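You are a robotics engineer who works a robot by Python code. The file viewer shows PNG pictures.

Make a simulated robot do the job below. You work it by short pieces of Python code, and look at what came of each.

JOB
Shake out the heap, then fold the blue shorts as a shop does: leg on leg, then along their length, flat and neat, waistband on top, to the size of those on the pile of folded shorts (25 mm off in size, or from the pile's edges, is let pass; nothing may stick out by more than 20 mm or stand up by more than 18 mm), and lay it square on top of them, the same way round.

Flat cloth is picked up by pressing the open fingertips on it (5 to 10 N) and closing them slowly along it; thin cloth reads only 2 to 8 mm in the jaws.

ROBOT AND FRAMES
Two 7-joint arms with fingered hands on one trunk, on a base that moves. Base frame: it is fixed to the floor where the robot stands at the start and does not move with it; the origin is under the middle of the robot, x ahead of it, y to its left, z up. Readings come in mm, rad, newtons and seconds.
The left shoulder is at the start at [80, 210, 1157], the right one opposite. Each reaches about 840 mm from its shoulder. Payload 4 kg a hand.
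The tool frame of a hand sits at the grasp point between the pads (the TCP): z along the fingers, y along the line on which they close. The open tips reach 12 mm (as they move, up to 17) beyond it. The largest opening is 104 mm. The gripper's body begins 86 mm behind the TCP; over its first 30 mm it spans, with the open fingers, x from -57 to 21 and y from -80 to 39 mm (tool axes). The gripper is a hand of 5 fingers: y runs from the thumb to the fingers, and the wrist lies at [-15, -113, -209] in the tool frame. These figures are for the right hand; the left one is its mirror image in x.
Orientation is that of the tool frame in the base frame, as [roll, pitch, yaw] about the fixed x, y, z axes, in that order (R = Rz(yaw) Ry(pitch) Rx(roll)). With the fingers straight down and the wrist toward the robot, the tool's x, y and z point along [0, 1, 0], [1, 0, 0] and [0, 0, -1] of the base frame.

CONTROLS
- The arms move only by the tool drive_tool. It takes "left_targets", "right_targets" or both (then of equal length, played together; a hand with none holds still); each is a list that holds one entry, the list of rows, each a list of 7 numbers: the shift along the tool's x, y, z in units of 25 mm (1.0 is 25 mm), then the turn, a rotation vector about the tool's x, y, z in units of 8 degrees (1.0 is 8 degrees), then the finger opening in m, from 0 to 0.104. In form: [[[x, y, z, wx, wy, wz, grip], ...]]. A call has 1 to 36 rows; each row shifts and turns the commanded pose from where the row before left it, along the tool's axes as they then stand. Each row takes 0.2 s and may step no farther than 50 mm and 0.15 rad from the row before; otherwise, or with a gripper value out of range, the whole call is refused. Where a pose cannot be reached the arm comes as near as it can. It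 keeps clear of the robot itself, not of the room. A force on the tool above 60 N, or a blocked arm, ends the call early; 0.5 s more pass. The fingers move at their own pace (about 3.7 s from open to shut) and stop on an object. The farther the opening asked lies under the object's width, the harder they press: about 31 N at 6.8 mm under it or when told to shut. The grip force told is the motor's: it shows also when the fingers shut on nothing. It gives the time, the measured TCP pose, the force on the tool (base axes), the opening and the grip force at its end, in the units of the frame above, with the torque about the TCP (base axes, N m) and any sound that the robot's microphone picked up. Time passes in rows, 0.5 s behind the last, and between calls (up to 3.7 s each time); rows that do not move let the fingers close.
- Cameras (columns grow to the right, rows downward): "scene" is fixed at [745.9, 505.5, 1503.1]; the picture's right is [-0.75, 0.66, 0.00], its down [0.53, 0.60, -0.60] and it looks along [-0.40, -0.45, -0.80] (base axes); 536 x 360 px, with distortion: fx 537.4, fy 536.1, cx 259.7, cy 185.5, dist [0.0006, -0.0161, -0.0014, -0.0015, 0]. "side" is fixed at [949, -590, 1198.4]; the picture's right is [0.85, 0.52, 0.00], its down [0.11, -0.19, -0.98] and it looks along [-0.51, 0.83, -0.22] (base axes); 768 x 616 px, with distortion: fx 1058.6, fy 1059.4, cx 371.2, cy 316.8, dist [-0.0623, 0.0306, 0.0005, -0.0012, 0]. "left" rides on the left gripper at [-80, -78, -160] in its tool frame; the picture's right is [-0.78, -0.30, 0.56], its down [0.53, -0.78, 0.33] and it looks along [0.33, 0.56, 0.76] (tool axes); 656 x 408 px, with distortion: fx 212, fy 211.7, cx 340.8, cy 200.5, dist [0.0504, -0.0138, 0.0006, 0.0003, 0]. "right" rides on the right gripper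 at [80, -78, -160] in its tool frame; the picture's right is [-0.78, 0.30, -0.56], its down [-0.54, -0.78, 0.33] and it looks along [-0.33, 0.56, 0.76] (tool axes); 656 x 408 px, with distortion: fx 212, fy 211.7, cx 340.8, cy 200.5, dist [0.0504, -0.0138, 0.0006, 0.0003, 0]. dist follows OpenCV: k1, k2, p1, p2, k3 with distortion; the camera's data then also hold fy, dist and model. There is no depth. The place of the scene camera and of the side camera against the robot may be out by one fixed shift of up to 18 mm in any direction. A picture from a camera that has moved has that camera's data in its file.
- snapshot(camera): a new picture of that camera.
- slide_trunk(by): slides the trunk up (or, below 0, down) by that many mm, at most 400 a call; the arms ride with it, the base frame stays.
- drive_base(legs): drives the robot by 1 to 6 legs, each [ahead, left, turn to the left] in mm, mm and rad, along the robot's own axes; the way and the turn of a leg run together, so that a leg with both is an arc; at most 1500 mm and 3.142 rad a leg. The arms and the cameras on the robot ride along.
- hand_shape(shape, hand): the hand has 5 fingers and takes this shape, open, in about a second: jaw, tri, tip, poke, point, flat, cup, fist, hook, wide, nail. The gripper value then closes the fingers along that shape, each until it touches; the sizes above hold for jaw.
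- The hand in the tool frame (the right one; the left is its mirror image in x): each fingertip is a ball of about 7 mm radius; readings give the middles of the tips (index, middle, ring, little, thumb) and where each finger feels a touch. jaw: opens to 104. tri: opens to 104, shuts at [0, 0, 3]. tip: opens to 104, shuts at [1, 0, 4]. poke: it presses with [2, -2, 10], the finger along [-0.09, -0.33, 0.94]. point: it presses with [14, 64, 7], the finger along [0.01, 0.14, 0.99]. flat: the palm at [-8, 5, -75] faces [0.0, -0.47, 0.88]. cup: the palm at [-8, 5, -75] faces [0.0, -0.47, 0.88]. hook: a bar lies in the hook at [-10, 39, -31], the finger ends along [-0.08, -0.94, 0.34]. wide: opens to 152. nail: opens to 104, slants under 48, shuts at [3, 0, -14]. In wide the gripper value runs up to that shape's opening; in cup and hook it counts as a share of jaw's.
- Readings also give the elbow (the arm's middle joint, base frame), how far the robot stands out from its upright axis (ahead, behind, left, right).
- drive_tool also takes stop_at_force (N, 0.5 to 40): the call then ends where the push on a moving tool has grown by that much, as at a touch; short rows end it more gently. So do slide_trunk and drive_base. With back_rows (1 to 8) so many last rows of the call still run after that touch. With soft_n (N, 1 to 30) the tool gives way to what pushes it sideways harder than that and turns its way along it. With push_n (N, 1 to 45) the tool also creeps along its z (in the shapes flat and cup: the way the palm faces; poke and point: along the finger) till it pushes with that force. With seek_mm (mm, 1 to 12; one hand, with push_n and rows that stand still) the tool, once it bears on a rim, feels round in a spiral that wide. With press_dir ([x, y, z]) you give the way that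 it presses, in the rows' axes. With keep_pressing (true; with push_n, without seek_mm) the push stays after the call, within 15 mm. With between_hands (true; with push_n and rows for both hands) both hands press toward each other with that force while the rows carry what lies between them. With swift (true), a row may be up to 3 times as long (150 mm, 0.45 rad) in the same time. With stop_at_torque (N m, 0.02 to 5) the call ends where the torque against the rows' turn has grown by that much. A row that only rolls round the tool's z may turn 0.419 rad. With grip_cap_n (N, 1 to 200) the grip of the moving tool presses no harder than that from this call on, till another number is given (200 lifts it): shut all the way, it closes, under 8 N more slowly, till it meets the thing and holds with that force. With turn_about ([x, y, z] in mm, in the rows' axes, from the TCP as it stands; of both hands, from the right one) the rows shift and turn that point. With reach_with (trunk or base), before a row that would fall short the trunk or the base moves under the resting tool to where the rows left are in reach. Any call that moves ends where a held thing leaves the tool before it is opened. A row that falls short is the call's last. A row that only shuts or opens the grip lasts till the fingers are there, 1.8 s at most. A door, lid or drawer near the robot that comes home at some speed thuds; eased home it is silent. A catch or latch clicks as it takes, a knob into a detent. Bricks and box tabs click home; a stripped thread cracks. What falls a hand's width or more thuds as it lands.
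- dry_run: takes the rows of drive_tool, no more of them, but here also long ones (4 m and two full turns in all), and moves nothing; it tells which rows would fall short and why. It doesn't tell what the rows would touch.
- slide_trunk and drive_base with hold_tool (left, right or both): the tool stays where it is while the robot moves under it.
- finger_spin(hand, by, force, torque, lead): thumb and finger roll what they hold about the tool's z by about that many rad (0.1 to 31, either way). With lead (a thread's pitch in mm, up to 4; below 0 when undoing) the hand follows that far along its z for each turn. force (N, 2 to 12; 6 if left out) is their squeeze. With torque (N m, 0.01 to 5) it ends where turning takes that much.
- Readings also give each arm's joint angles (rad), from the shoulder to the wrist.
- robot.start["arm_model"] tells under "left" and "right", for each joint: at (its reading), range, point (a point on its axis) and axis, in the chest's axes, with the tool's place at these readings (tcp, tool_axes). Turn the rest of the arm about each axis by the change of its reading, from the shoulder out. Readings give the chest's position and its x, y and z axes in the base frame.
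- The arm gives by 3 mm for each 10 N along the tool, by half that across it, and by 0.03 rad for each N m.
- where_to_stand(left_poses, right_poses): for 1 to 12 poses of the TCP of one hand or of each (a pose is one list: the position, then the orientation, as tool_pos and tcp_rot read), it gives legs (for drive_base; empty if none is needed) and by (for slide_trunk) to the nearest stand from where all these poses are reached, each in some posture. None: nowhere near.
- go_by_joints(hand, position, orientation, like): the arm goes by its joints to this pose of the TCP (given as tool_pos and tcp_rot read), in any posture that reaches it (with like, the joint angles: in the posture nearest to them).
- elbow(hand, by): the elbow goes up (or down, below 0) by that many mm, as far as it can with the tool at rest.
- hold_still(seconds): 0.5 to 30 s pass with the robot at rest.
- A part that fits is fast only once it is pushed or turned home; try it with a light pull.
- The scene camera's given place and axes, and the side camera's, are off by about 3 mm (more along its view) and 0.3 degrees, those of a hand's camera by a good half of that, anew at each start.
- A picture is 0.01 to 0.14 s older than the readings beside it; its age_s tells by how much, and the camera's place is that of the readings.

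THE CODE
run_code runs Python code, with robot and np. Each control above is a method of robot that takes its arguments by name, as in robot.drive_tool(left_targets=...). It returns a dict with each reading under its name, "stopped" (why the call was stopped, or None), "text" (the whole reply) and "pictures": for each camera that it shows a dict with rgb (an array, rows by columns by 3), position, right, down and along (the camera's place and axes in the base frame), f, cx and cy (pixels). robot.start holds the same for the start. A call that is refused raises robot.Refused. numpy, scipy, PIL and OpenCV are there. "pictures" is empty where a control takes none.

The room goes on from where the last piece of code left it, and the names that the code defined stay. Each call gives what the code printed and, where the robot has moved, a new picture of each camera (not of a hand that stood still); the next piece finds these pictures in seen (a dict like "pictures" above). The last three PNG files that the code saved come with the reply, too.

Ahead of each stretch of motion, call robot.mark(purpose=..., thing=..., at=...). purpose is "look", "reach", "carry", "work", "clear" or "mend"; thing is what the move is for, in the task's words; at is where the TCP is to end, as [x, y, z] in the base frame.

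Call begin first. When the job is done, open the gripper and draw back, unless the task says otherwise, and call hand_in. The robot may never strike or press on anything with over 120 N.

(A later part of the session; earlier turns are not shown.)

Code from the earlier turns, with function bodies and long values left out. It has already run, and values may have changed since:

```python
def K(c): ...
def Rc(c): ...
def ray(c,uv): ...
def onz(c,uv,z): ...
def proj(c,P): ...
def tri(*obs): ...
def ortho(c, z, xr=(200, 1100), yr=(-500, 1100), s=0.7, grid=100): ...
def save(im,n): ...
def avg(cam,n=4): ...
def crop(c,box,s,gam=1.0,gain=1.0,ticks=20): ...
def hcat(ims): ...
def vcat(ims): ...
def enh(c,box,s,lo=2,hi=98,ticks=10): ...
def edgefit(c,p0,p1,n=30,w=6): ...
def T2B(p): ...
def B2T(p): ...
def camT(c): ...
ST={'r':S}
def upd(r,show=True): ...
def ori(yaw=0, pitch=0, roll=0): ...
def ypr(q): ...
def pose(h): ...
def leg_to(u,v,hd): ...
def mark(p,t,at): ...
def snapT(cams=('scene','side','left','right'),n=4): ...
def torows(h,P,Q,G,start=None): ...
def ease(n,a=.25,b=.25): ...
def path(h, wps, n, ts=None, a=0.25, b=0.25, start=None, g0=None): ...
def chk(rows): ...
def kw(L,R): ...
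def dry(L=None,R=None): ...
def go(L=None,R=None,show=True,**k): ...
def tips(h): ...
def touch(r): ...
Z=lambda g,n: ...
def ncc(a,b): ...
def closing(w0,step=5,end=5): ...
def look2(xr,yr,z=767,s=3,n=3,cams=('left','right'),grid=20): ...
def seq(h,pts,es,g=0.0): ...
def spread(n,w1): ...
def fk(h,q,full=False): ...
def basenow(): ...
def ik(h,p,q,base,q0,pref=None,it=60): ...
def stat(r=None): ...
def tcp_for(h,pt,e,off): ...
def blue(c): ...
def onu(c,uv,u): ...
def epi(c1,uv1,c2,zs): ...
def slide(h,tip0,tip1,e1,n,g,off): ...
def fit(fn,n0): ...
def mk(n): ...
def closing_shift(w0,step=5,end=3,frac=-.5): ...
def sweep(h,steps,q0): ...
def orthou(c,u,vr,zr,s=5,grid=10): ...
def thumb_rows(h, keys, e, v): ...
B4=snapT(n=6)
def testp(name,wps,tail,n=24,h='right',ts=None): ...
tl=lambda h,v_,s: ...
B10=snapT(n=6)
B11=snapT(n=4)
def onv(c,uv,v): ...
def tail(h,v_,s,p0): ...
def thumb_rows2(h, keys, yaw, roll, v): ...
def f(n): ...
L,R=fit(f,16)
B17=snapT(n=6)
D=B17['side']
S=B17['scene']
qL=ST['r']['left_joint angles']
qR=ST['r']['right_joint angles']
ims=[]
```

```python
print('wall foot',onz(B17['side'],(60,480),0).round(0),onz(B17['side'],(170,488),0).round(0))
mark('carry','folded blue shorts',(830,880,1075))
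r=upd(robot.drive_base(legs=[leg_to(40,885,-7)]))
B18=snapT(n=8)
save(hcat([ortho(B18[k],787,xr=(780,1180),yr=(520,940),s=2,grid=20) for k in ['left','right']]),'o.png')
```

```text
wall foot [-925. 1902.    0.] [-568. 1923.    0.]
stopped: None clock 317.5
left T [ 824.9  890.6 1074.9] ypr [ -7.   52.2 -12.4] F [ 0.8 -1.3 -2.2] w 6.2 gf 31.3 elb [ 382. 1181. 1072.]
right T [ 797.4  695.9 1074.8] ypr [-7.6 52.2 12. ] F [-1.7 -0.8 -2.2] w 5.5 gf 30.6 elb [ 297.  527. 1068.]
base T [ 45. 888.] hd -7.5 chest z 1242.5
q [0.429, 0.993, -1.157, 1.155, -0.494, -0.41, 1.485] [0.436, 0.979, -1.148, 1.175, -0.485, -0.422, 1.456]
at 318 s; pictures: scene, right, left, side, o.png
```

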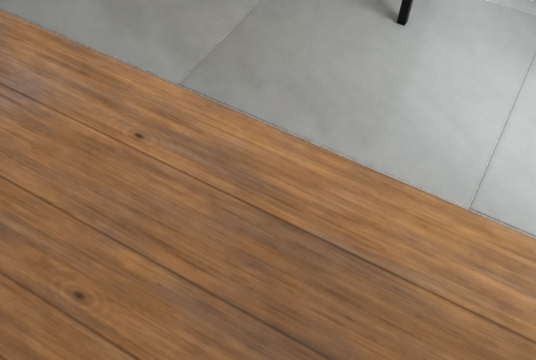

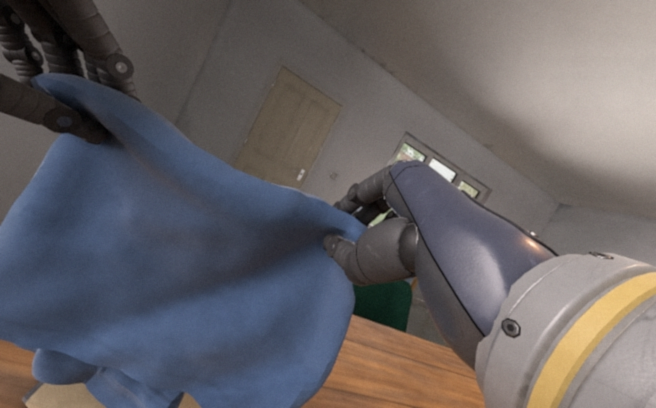

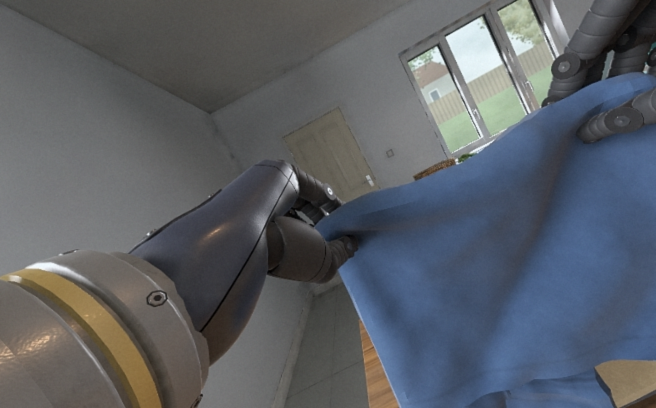

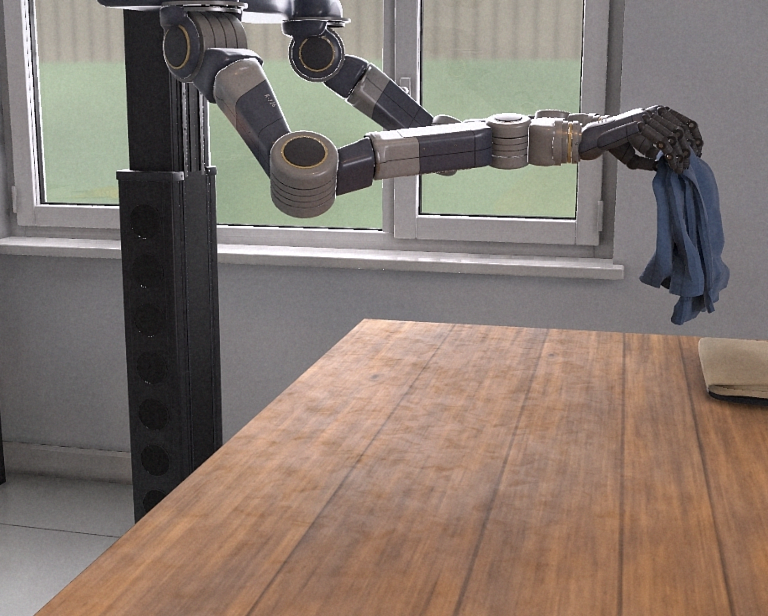

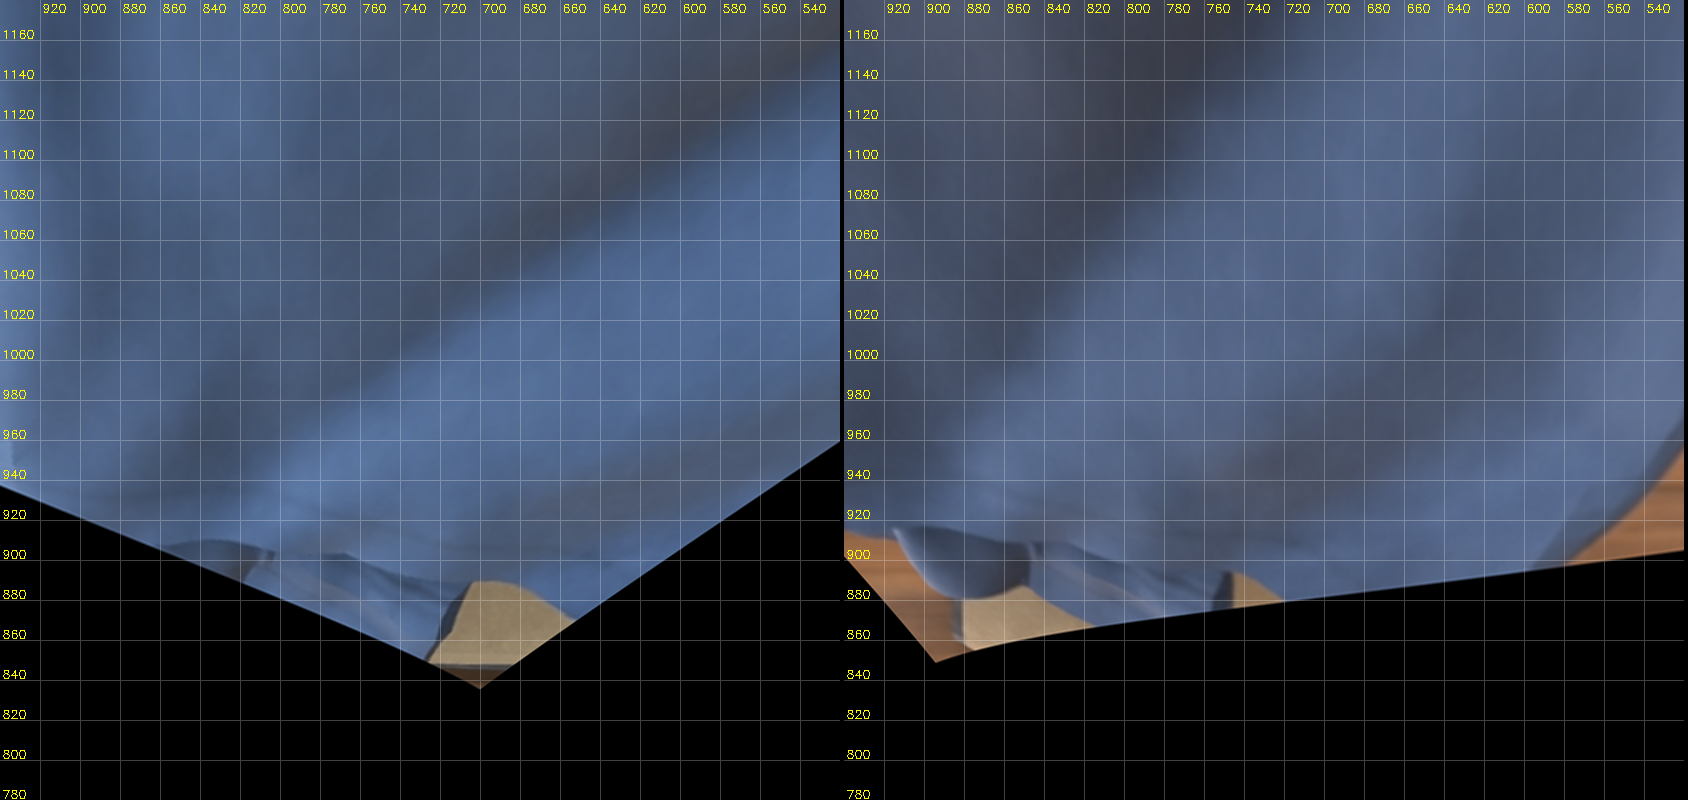

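```python
save(hcat([ortho(c_,787,xr=(800,1160),yr=(540,920),s=1.7,grid=20) for c_ in (B11['left'],B10['left'],B4['left'])]),'o.png')
save(hcat([crop(B11['left'],(20,50,160,155),7,ticks=10),crop(B18['side'],(620,130,768,420),2.5,gam=.7,gain=1.3)]),'h.png')
```

```text
at 318 s; pictures: o.png, h.png
```

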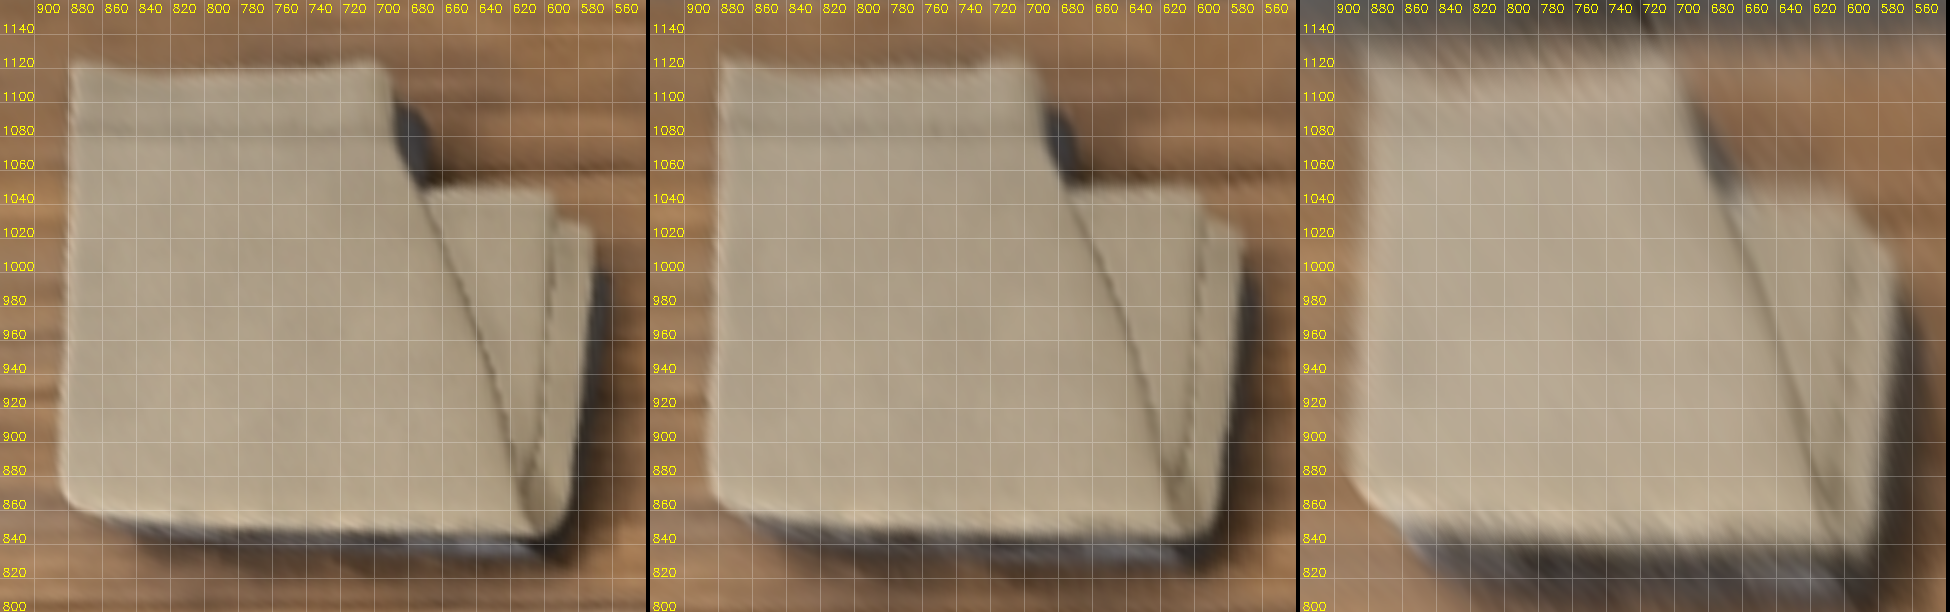

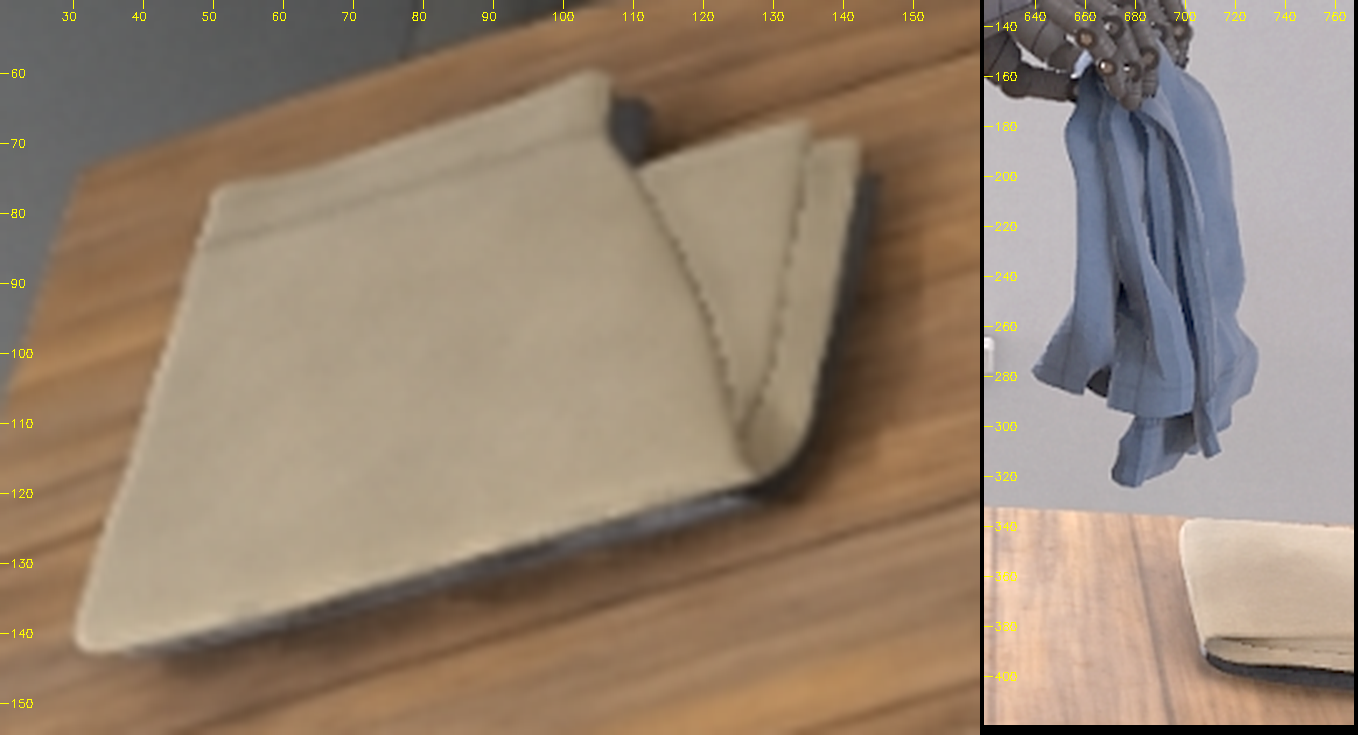

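```python
mark('carry','folded blue shorts',(1075,930,1075))
r=upd(robot.drive_base(legs=[leg_to(295,885,-4)]))
def f(n):
    W=[(1138,1052,52),(1120,1016,52),(1085,972,50),(1058,942,48),(1000,929,46)]
    L=path('left',[((u+1,838,z),(0,p_,-12),0) for u,z,p_ in W],n,a=.15,b=.1)
    R=path('right',[((u-1,643,z),(0,p_,12),0) for u,z,p_ in W],n,a=.15,b=.1)
    return L,R
L,R=fit(f,22)
t2=lambda h,v_,s:path(h,[((940,v_,868),(0,44,12*s),0),((888,v_,812),(0,42,12*s),0)],8,start=(np.array([1000.,v_,929]),ori(0,46,12*s)))
dry(L+t2('left',838,-1),R+t2('right',643,1))
```

```text
stopped: None clock 320.8
left T [1075.8  931.6 1075.1] ypr [ -3.9  52.2 -12.4] F [ 2.1 -1.1 -1.7] w 6.2 gf 30.9 elb [ 617. 1196. 1072.]
right T [1059.5  736.  1075.2] ypr [-4.5 52.2 12. ] F [-0.2 -0.9 -2.8] w 5.5 gf 31.2 elb [ 569.  539. 1069.]
base T [295. 890.] hd -3.9 chest z 1242.5
q [0.429, 0.991, -1.157, 1.157, -0.494, -0.41, 1.485] [0.436, 0.979, -1.148, 1.176, -0.485, -0.424, 1.456]
steps [(np.float64(27.0), np.float64(0.015)), (np.float64(27.0), np.float64(0.015))]
every row is in reach
left fingertips at the last pose, as now bent (base frame): [[598.0, 1068.0, 819.0], [595.0, 1088.0, 817.0], [585.0, 1101.0, 812.0], [574.0, 1116.0, 820.0], [582.0, 1069.0, 810.0]]
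right fingertips at the last pose, as now bent (base frame): [[652.0, 899.0, 819.0], [660.0, 880.0, 814.0], [658.0, 863.0, 810.0], [660.0, 846.0, 818.0], [640.0, 889.0, 810.0]]
at 321 s; pictures: scene, right, left, side
```

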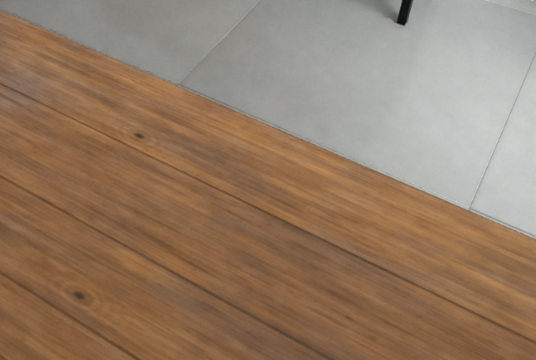

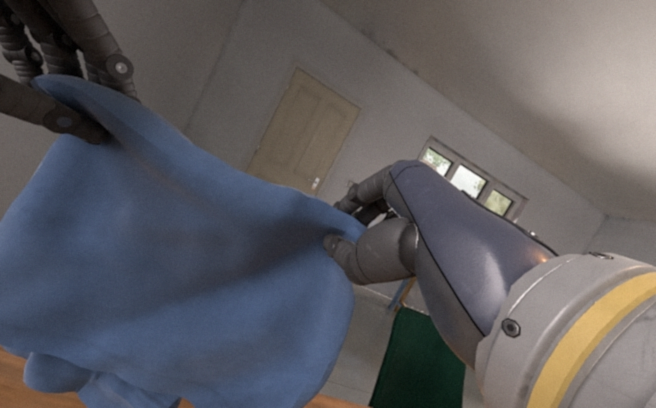

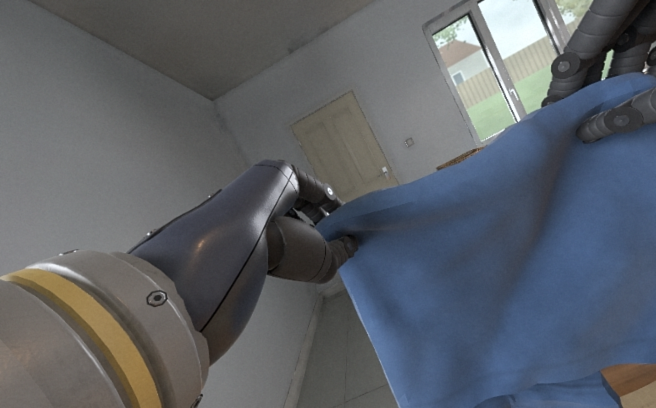

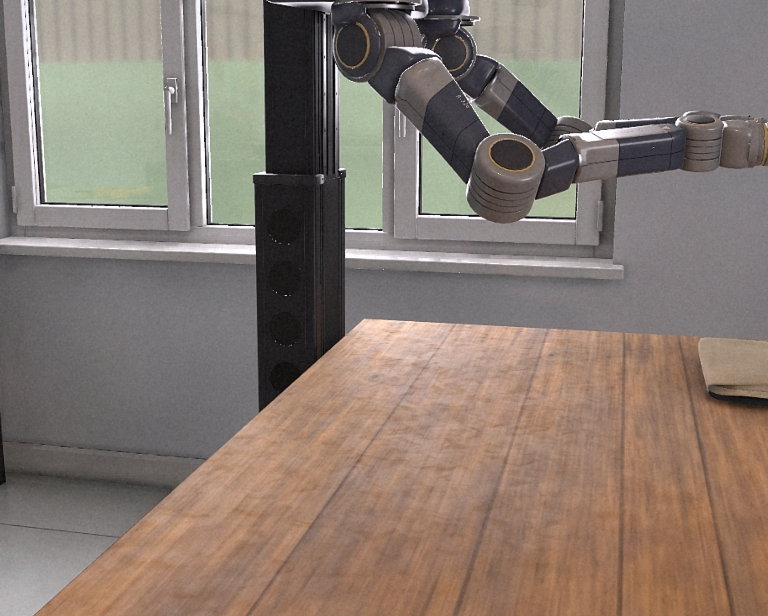

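```python
def f(n):
    L=path('left',[((1139,838,1056),(0,52,-12),0)],n,a=.35,b=.45)
    R=path('right',[((1137,643,1056),(0,52,12),0)],n,a=.35,b=.45)
    return L,R
L,R=fit(f,8)
mark('carry','folded blue shorts onto the pile',(889,838,812))
r=go(L,R,show=False)
def f(n):
    W=[(1122,1018,52),(1088,974,49),(1060,944,45),(1000,930,40)]
    L=path('left',[((u+1,838,z),(0,p_,-12),0) for u,z,p_ in W],n,a=.15,b=.1)
    R=path('right',[((u-1,643,z),(0,p_,12),0) for u,z,p_ in W],n,a=.15,b=.1)
    return L,R
L,R=fit(f,14);dry(L,R)
r=go(L,R)
B19=snapT(n=6)
save(hcat([crop(B19['left'],(280,130,656,408),2.5,gam=.7,gain=1.5),crop(B19['right'],(0,130,400,408),2.5,gam=.7,gain=1.5)]),'h.png')
```

```text
steps [(np.float64(17.1), np.float64(0.03)), (np.float64(17.1), np.float64(0.03))]
every row is in reach
left fingertips at the last pose, as now bent (base frame): [[705.0, 1103.0, 935.0], [701.0, 1123.0, 934.0], [692.0, 1136.0, 929.0], [681.0, 1151.0, 937.0], [689.0, 1104.0, 927.0]]
right fingertips at the last pose, as now bent (base frame): [[758.0, 935.0, 936.0], [766.0, 916.0, 932.0], [764.0, 899.0, 928.0], [766.0, 881.0, 936.0], [745.0, 925.0, 928.0]]
stopped: None clock 328.1
left T [1001.4  838.1  929.5] ypr [ -0.1  40.1 -11.4] F [ 1.1 -1.2 -1. ] w 6.2 gf 30.6 elb [ 582. 1121. 1011.]
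right T [998.5 643.1 930.2] ypr [ 0.2 40.1 12. ] F [-0.7 -0.9 -0.4] w 4.3 gf 30.6 elb [ 501.  479. 1060.]
base T [295. 890.] hd -3.9 chest z 1243.1
q [0.131, 0.723, -1.04, 1.091, -0.686, -0.661, 1.536] [0.806, 0.918, -1.494, 1.148, -0.51, -0.134, 1.639]
at 328 s; pictures: scene, right, left, side, h.png
```

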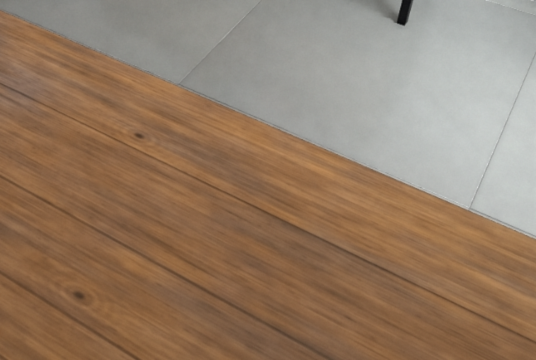

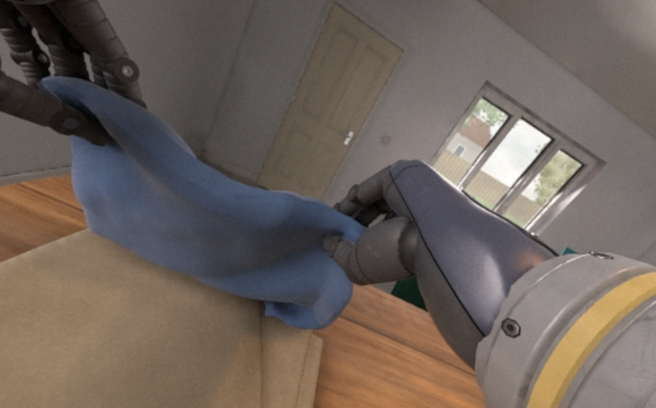

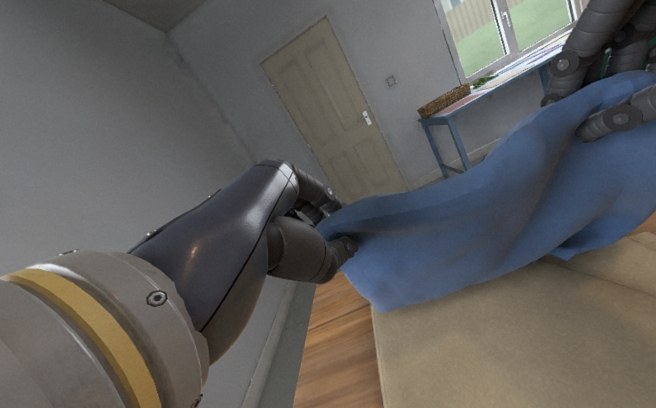

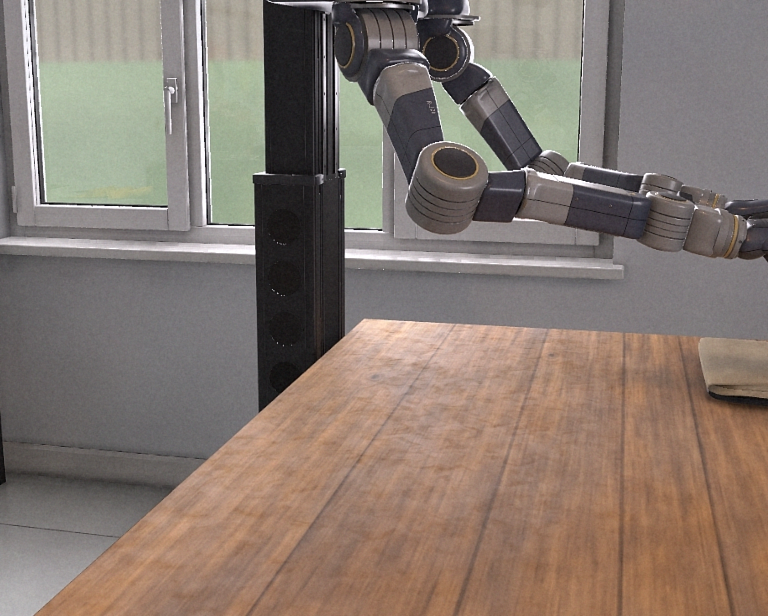

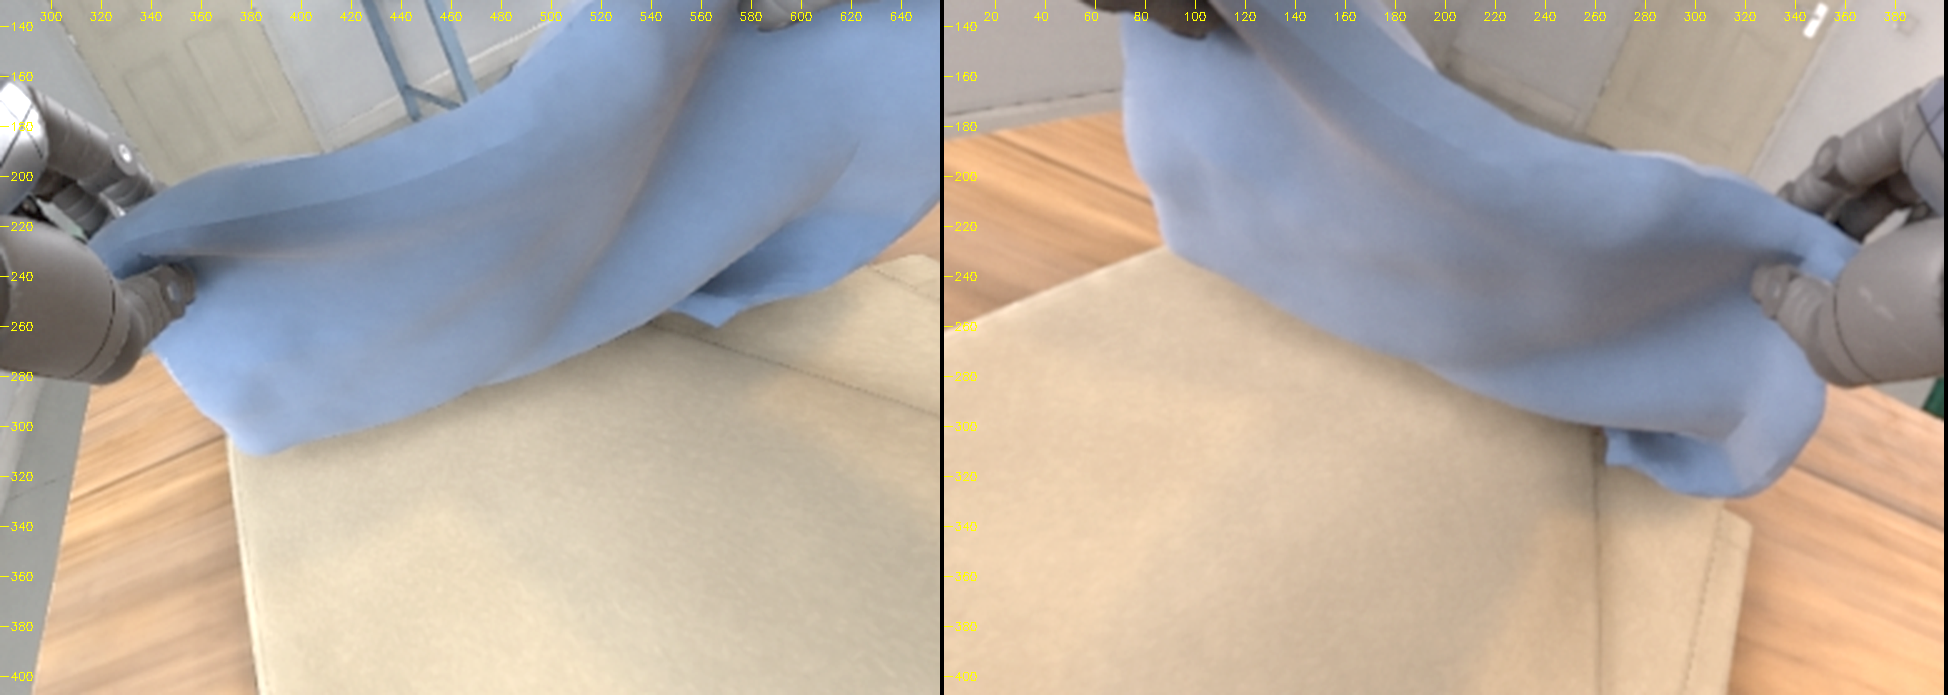

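```python
Lc,Rc_=B19['left'],B19['right']
print('tip',tri((Lc,(567,260)),(Rc_,(265,315))))
print('pile T hem corner',tri((Lc,(630,235)),(Rc_,(310,332))),'B hem corner',tri((Lc,(650,231)),(Rc_,(323,339))))
print('left edge',tri((Lc,(383,312)),(Rc_,(92,231))))
save(hcat([crop(Lc,(520,190,656,290),7,gam=.8,gain=1.5,ticks=10),crop(Rc_,(235,255,371,355),7,gam=.8,gain=1.5,ticks=10)]),'h.png')
ims=[]
for z in (787,795):
    ims.append(hcat([ortho(c_,z,xr=(900,1160),yr=(540,920),s=2.2,grid=20) for c_ in (Lc,Rc_)]))
save(vcat(ims),'o.png')
```

```text
tip (array([1019.8,  663.8,  799.1]), [0.9, 0.9])
pile T hem corner (array([1022.9,  606.5,  796.9]), [1.1, 1.1]) B hem corner (array([1028.7,  584.6,  787.1]), [0.5, 0.5])
left edge (array([1026.8,  851.5,  813.7]), [1.0, 1.0])
at 328 s; pictures: h.png, o.png
```

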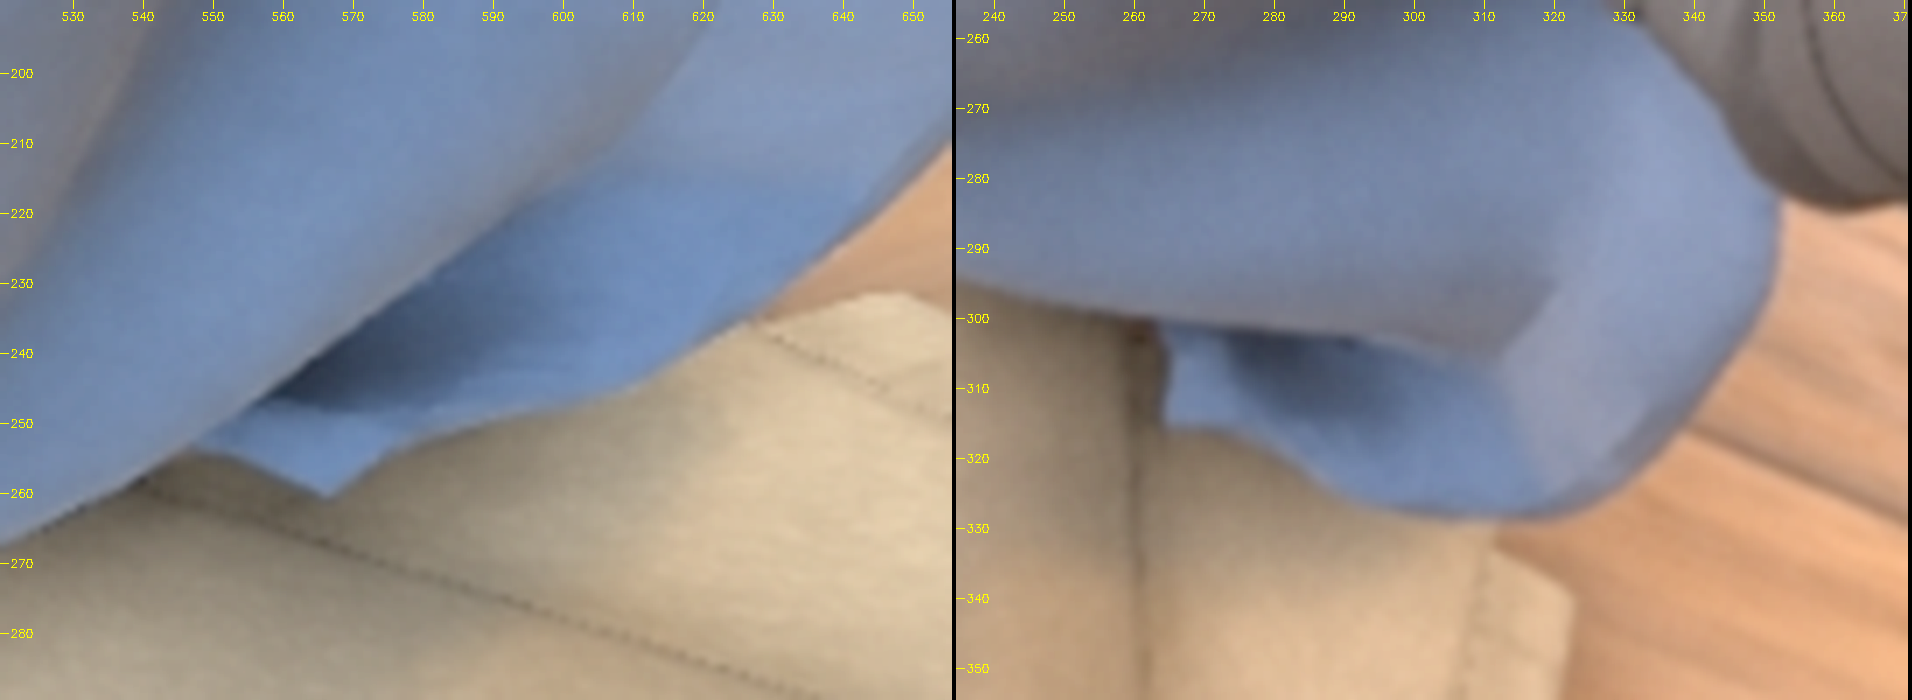

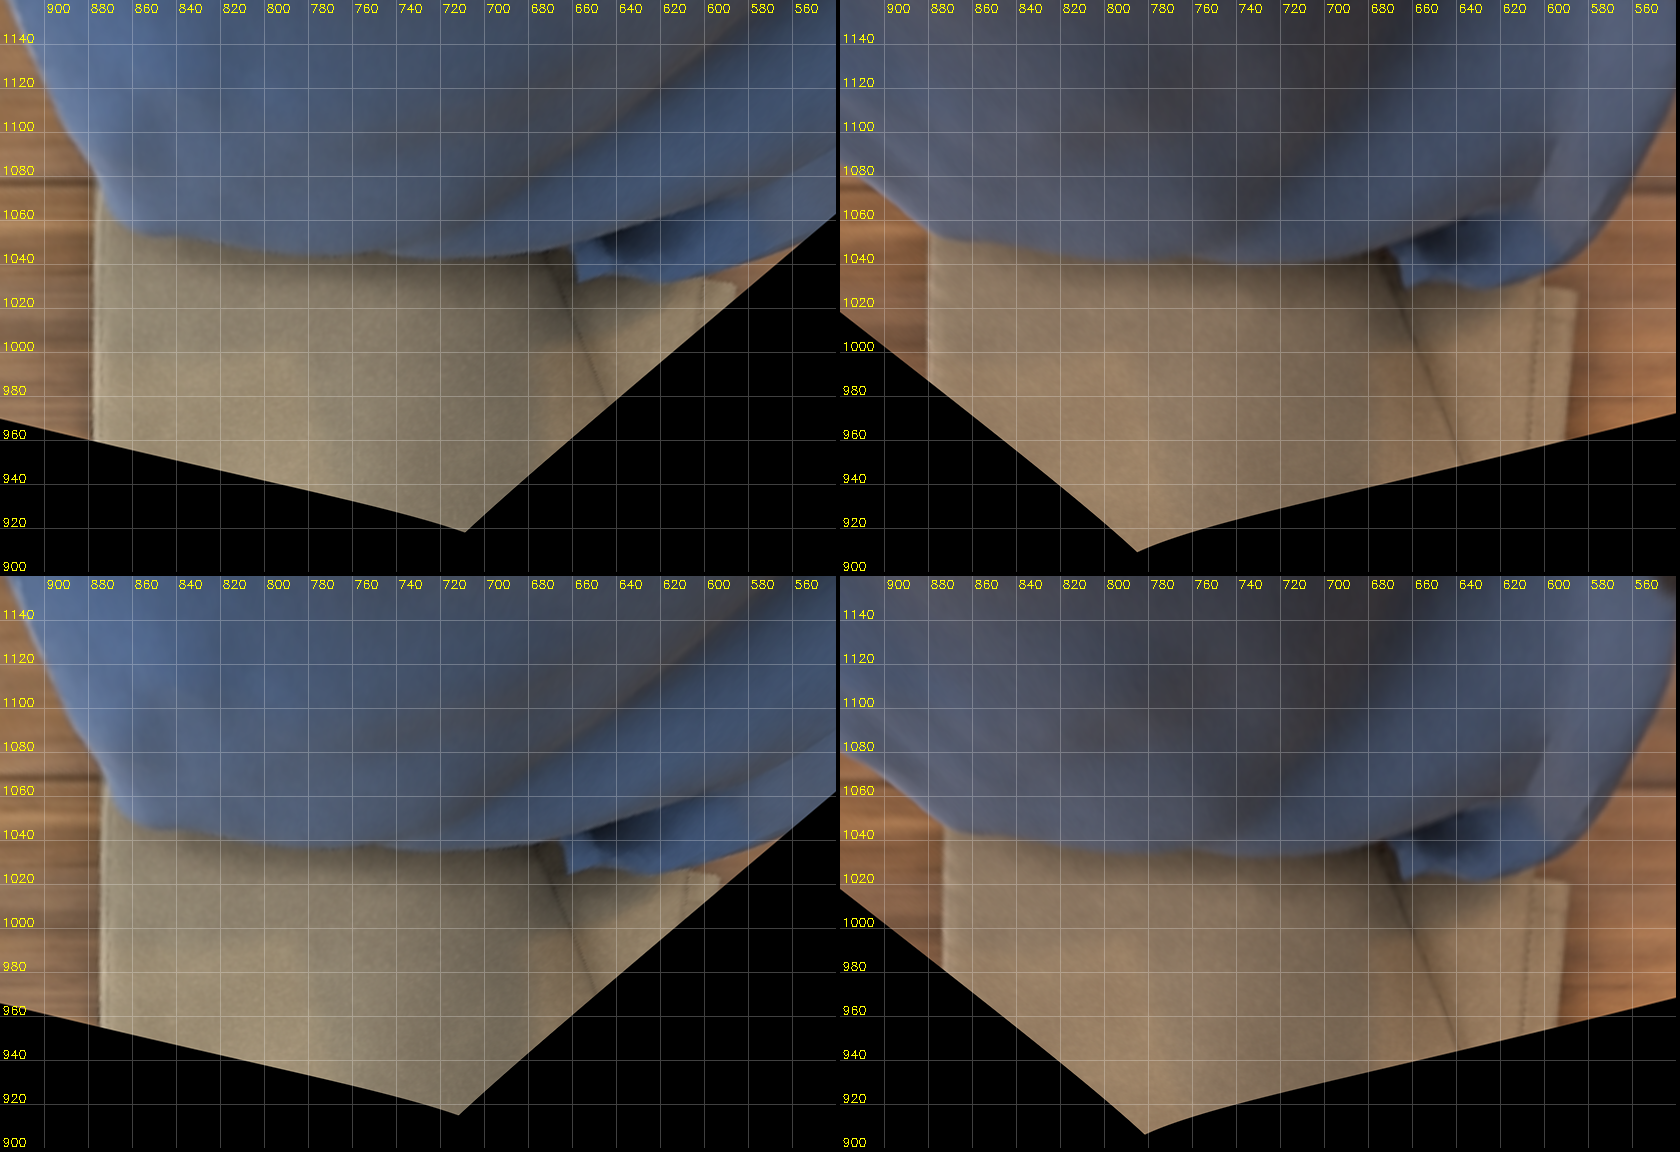

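```python
def f(n):
    # u, dv, z, extra height of left hand
    W=[(1016,-8,956,3),(1034,-55,964,10),(1030,-88,946,16),(1016,-84,928,18),(990,-35,929,15),(968,4,926,6)]
    L=path('left',[((u+1,838+dv-.3*(dz>8),z+dz),(0,40,-12+dz*.29),0) for u,dv,z,dz in W],n,a=.1,b=.1)
    R=path('right',[((u-1,643+dv,z),(0,40,12+dz*.29),0) for u,dv,z,dz in W],n,a=.1,b=.1)
    return L,R
L,R=fit(f,22);dry(L,R)
mark('mend','tucked hem corner of the blue shorts',(969,842,932))
r=go(L,R)
B20=snapT(n=6)
save(hcat([crop(B20['left'],(280,130,656,408),2.5,gam=.7,gain=1.5),crop(B20['right'],(0,130,400,408),2.5,gam=.7,gain=1.5)]),'h.png')
save(hcat([ortho(B20[k],792,xr=(880,1140),yr=(540,920),s=2.2,grid=20) for k in ('left','right')]),'o.png')
```

```text
steps [(np.float64(15.1), np.float64(0.014)), (np.float64(14.4), np.float64(0.014))]
every row is in reach
left fingertips at the last pose, as now bent (base frame): [[673.0, 1097.0, 938.0], [669.0, 1117.0, 936.0], [659.0, 1130.0, 933.0], [648.0, 1144.0, 940.0], [656.0, 1098.0, 928.0]]
right fingertips at the last pose, as now bent (base frame): [[727.0, 929.0, 932.0], [734.0, 910.0, 928.0], [733.0, 893.0, 923.0], [734.0, 875.0, 930.0], [713.0, 918.0, 923.0]]
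stopped: None clock 332.8
left T [968.8 841.6 931.7] ypr [  0.1  40.1 -10. ] F [ 2.7 -2.  -1.6] w 6.2 gf 31.2 elb [ 564. 1130.  998.]
right T [967.5 647.6 925.7] ypr [-0.3 40.  14. ] F [-1.  -0.5 -0.5] w 4.3 gf 30.8 elb [ 472.  473. 1045.]
base T [295. 890.] hd -3.9 chest z 1242.1
q [0.187, 0.649, -1.091, 1.239, -0.691, -0.763, 1.473] [0.92, 0.857, -1.536, 1.271, -0.433, -0.141, 1.518]
at 333 s; pictures: scene, right, left, side, h.png, o.png
```

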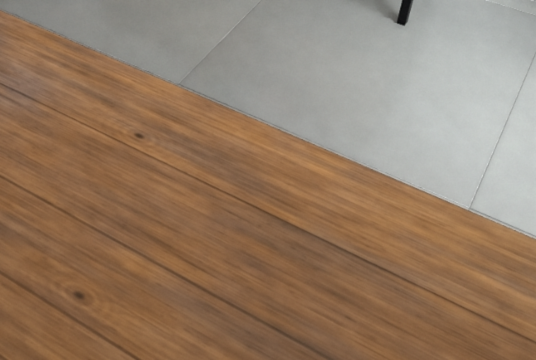

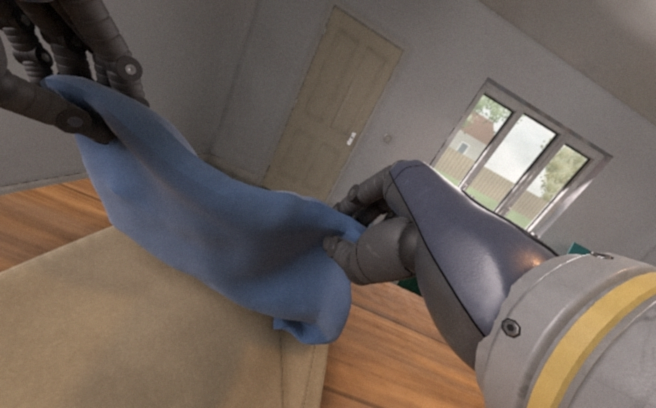

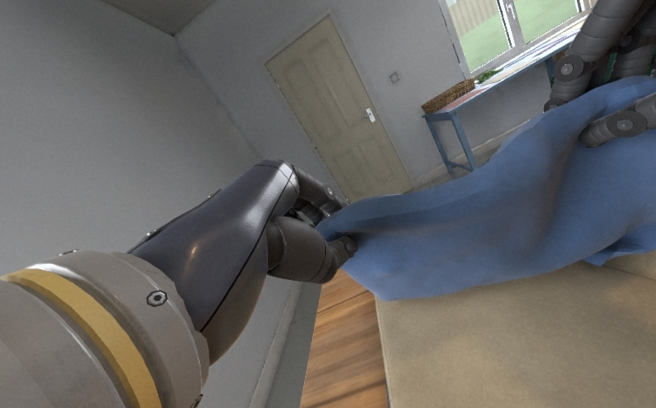

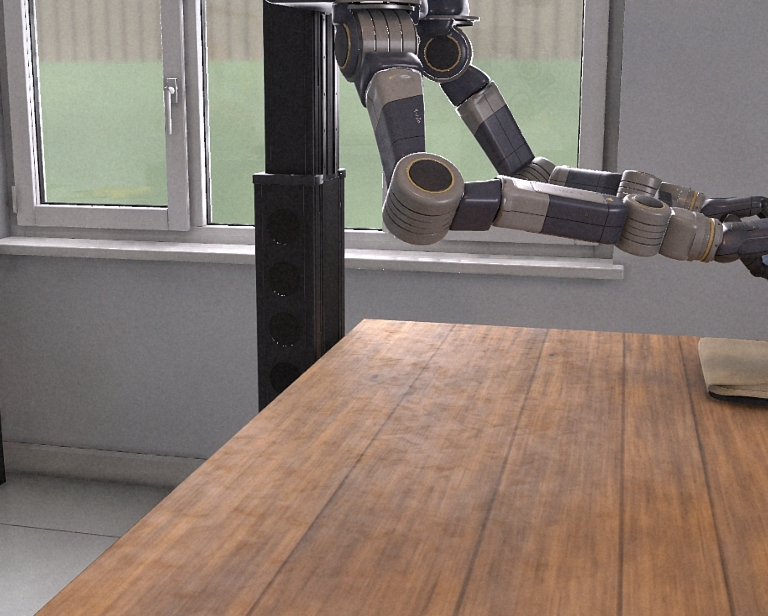

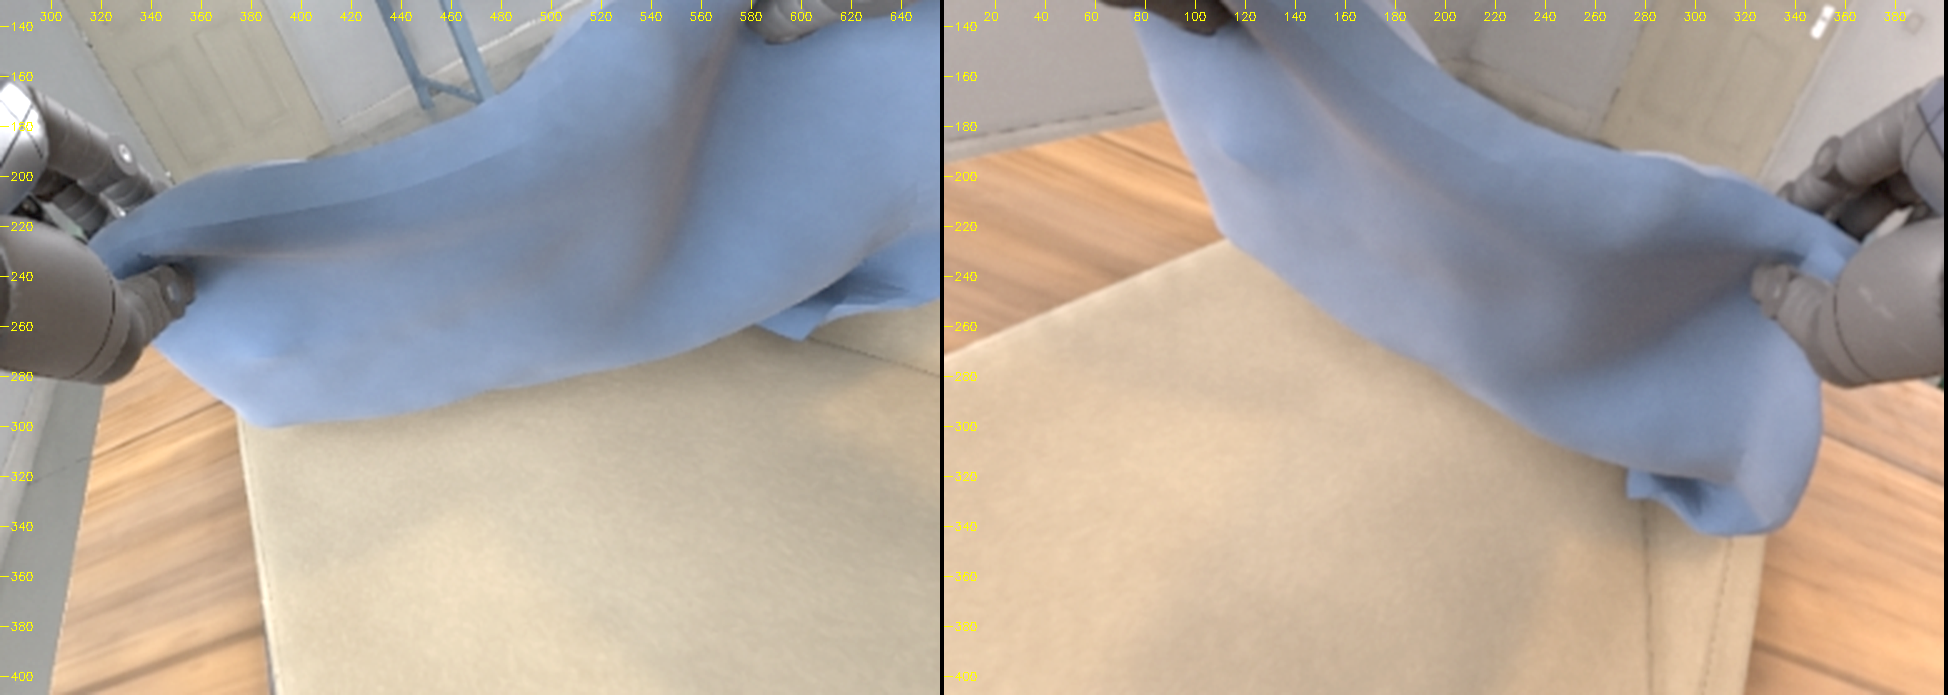

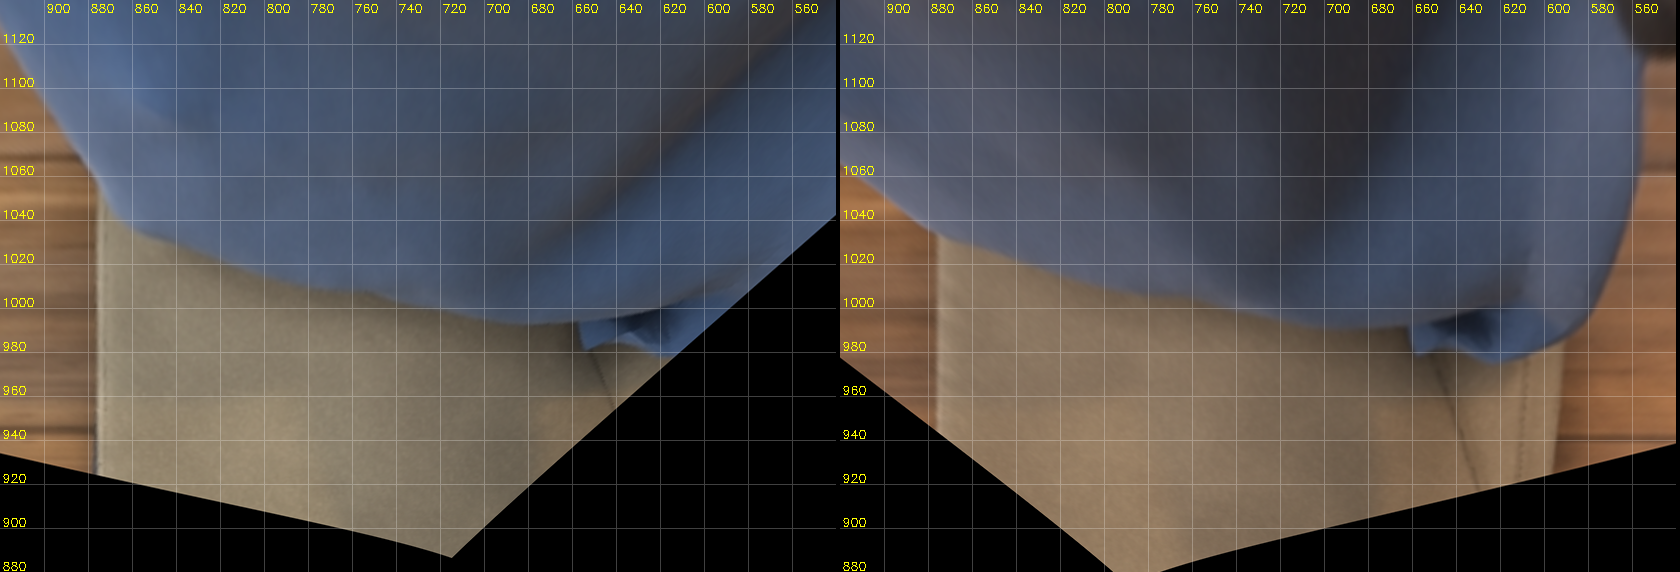

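```python
print('tip',tri((B20['left'],(602,266)),(B20['right'],(274,329))))
save(hcat([orthou(B17[k],465,(-170,170),(860,1100),2.6,grid=20) for k in ('left','right')]),'o.png')
save(hcat([crop(B17['side'],(215,330,345,480),6,gam=.55,gain=1.6,ticks=10),crop(B18['side'],(630,215,720,315),9,gam=.55,gain=1.6,ticks=10)]),'d.png')
save(hcat([crop(B20['left'],(556,200,656,290),9,gam=.8,gain=1.5,ticks=10),crop(B20['right'],(255,265,365,355),9,gam=.8,gain=1.5,ticks=10)]),'h.png')
```

```text
tip (array([973.2, 657.7, 799. ]), [0.8, 0.8])
at 333 s; pictures: o.png, d.png, h.png
```

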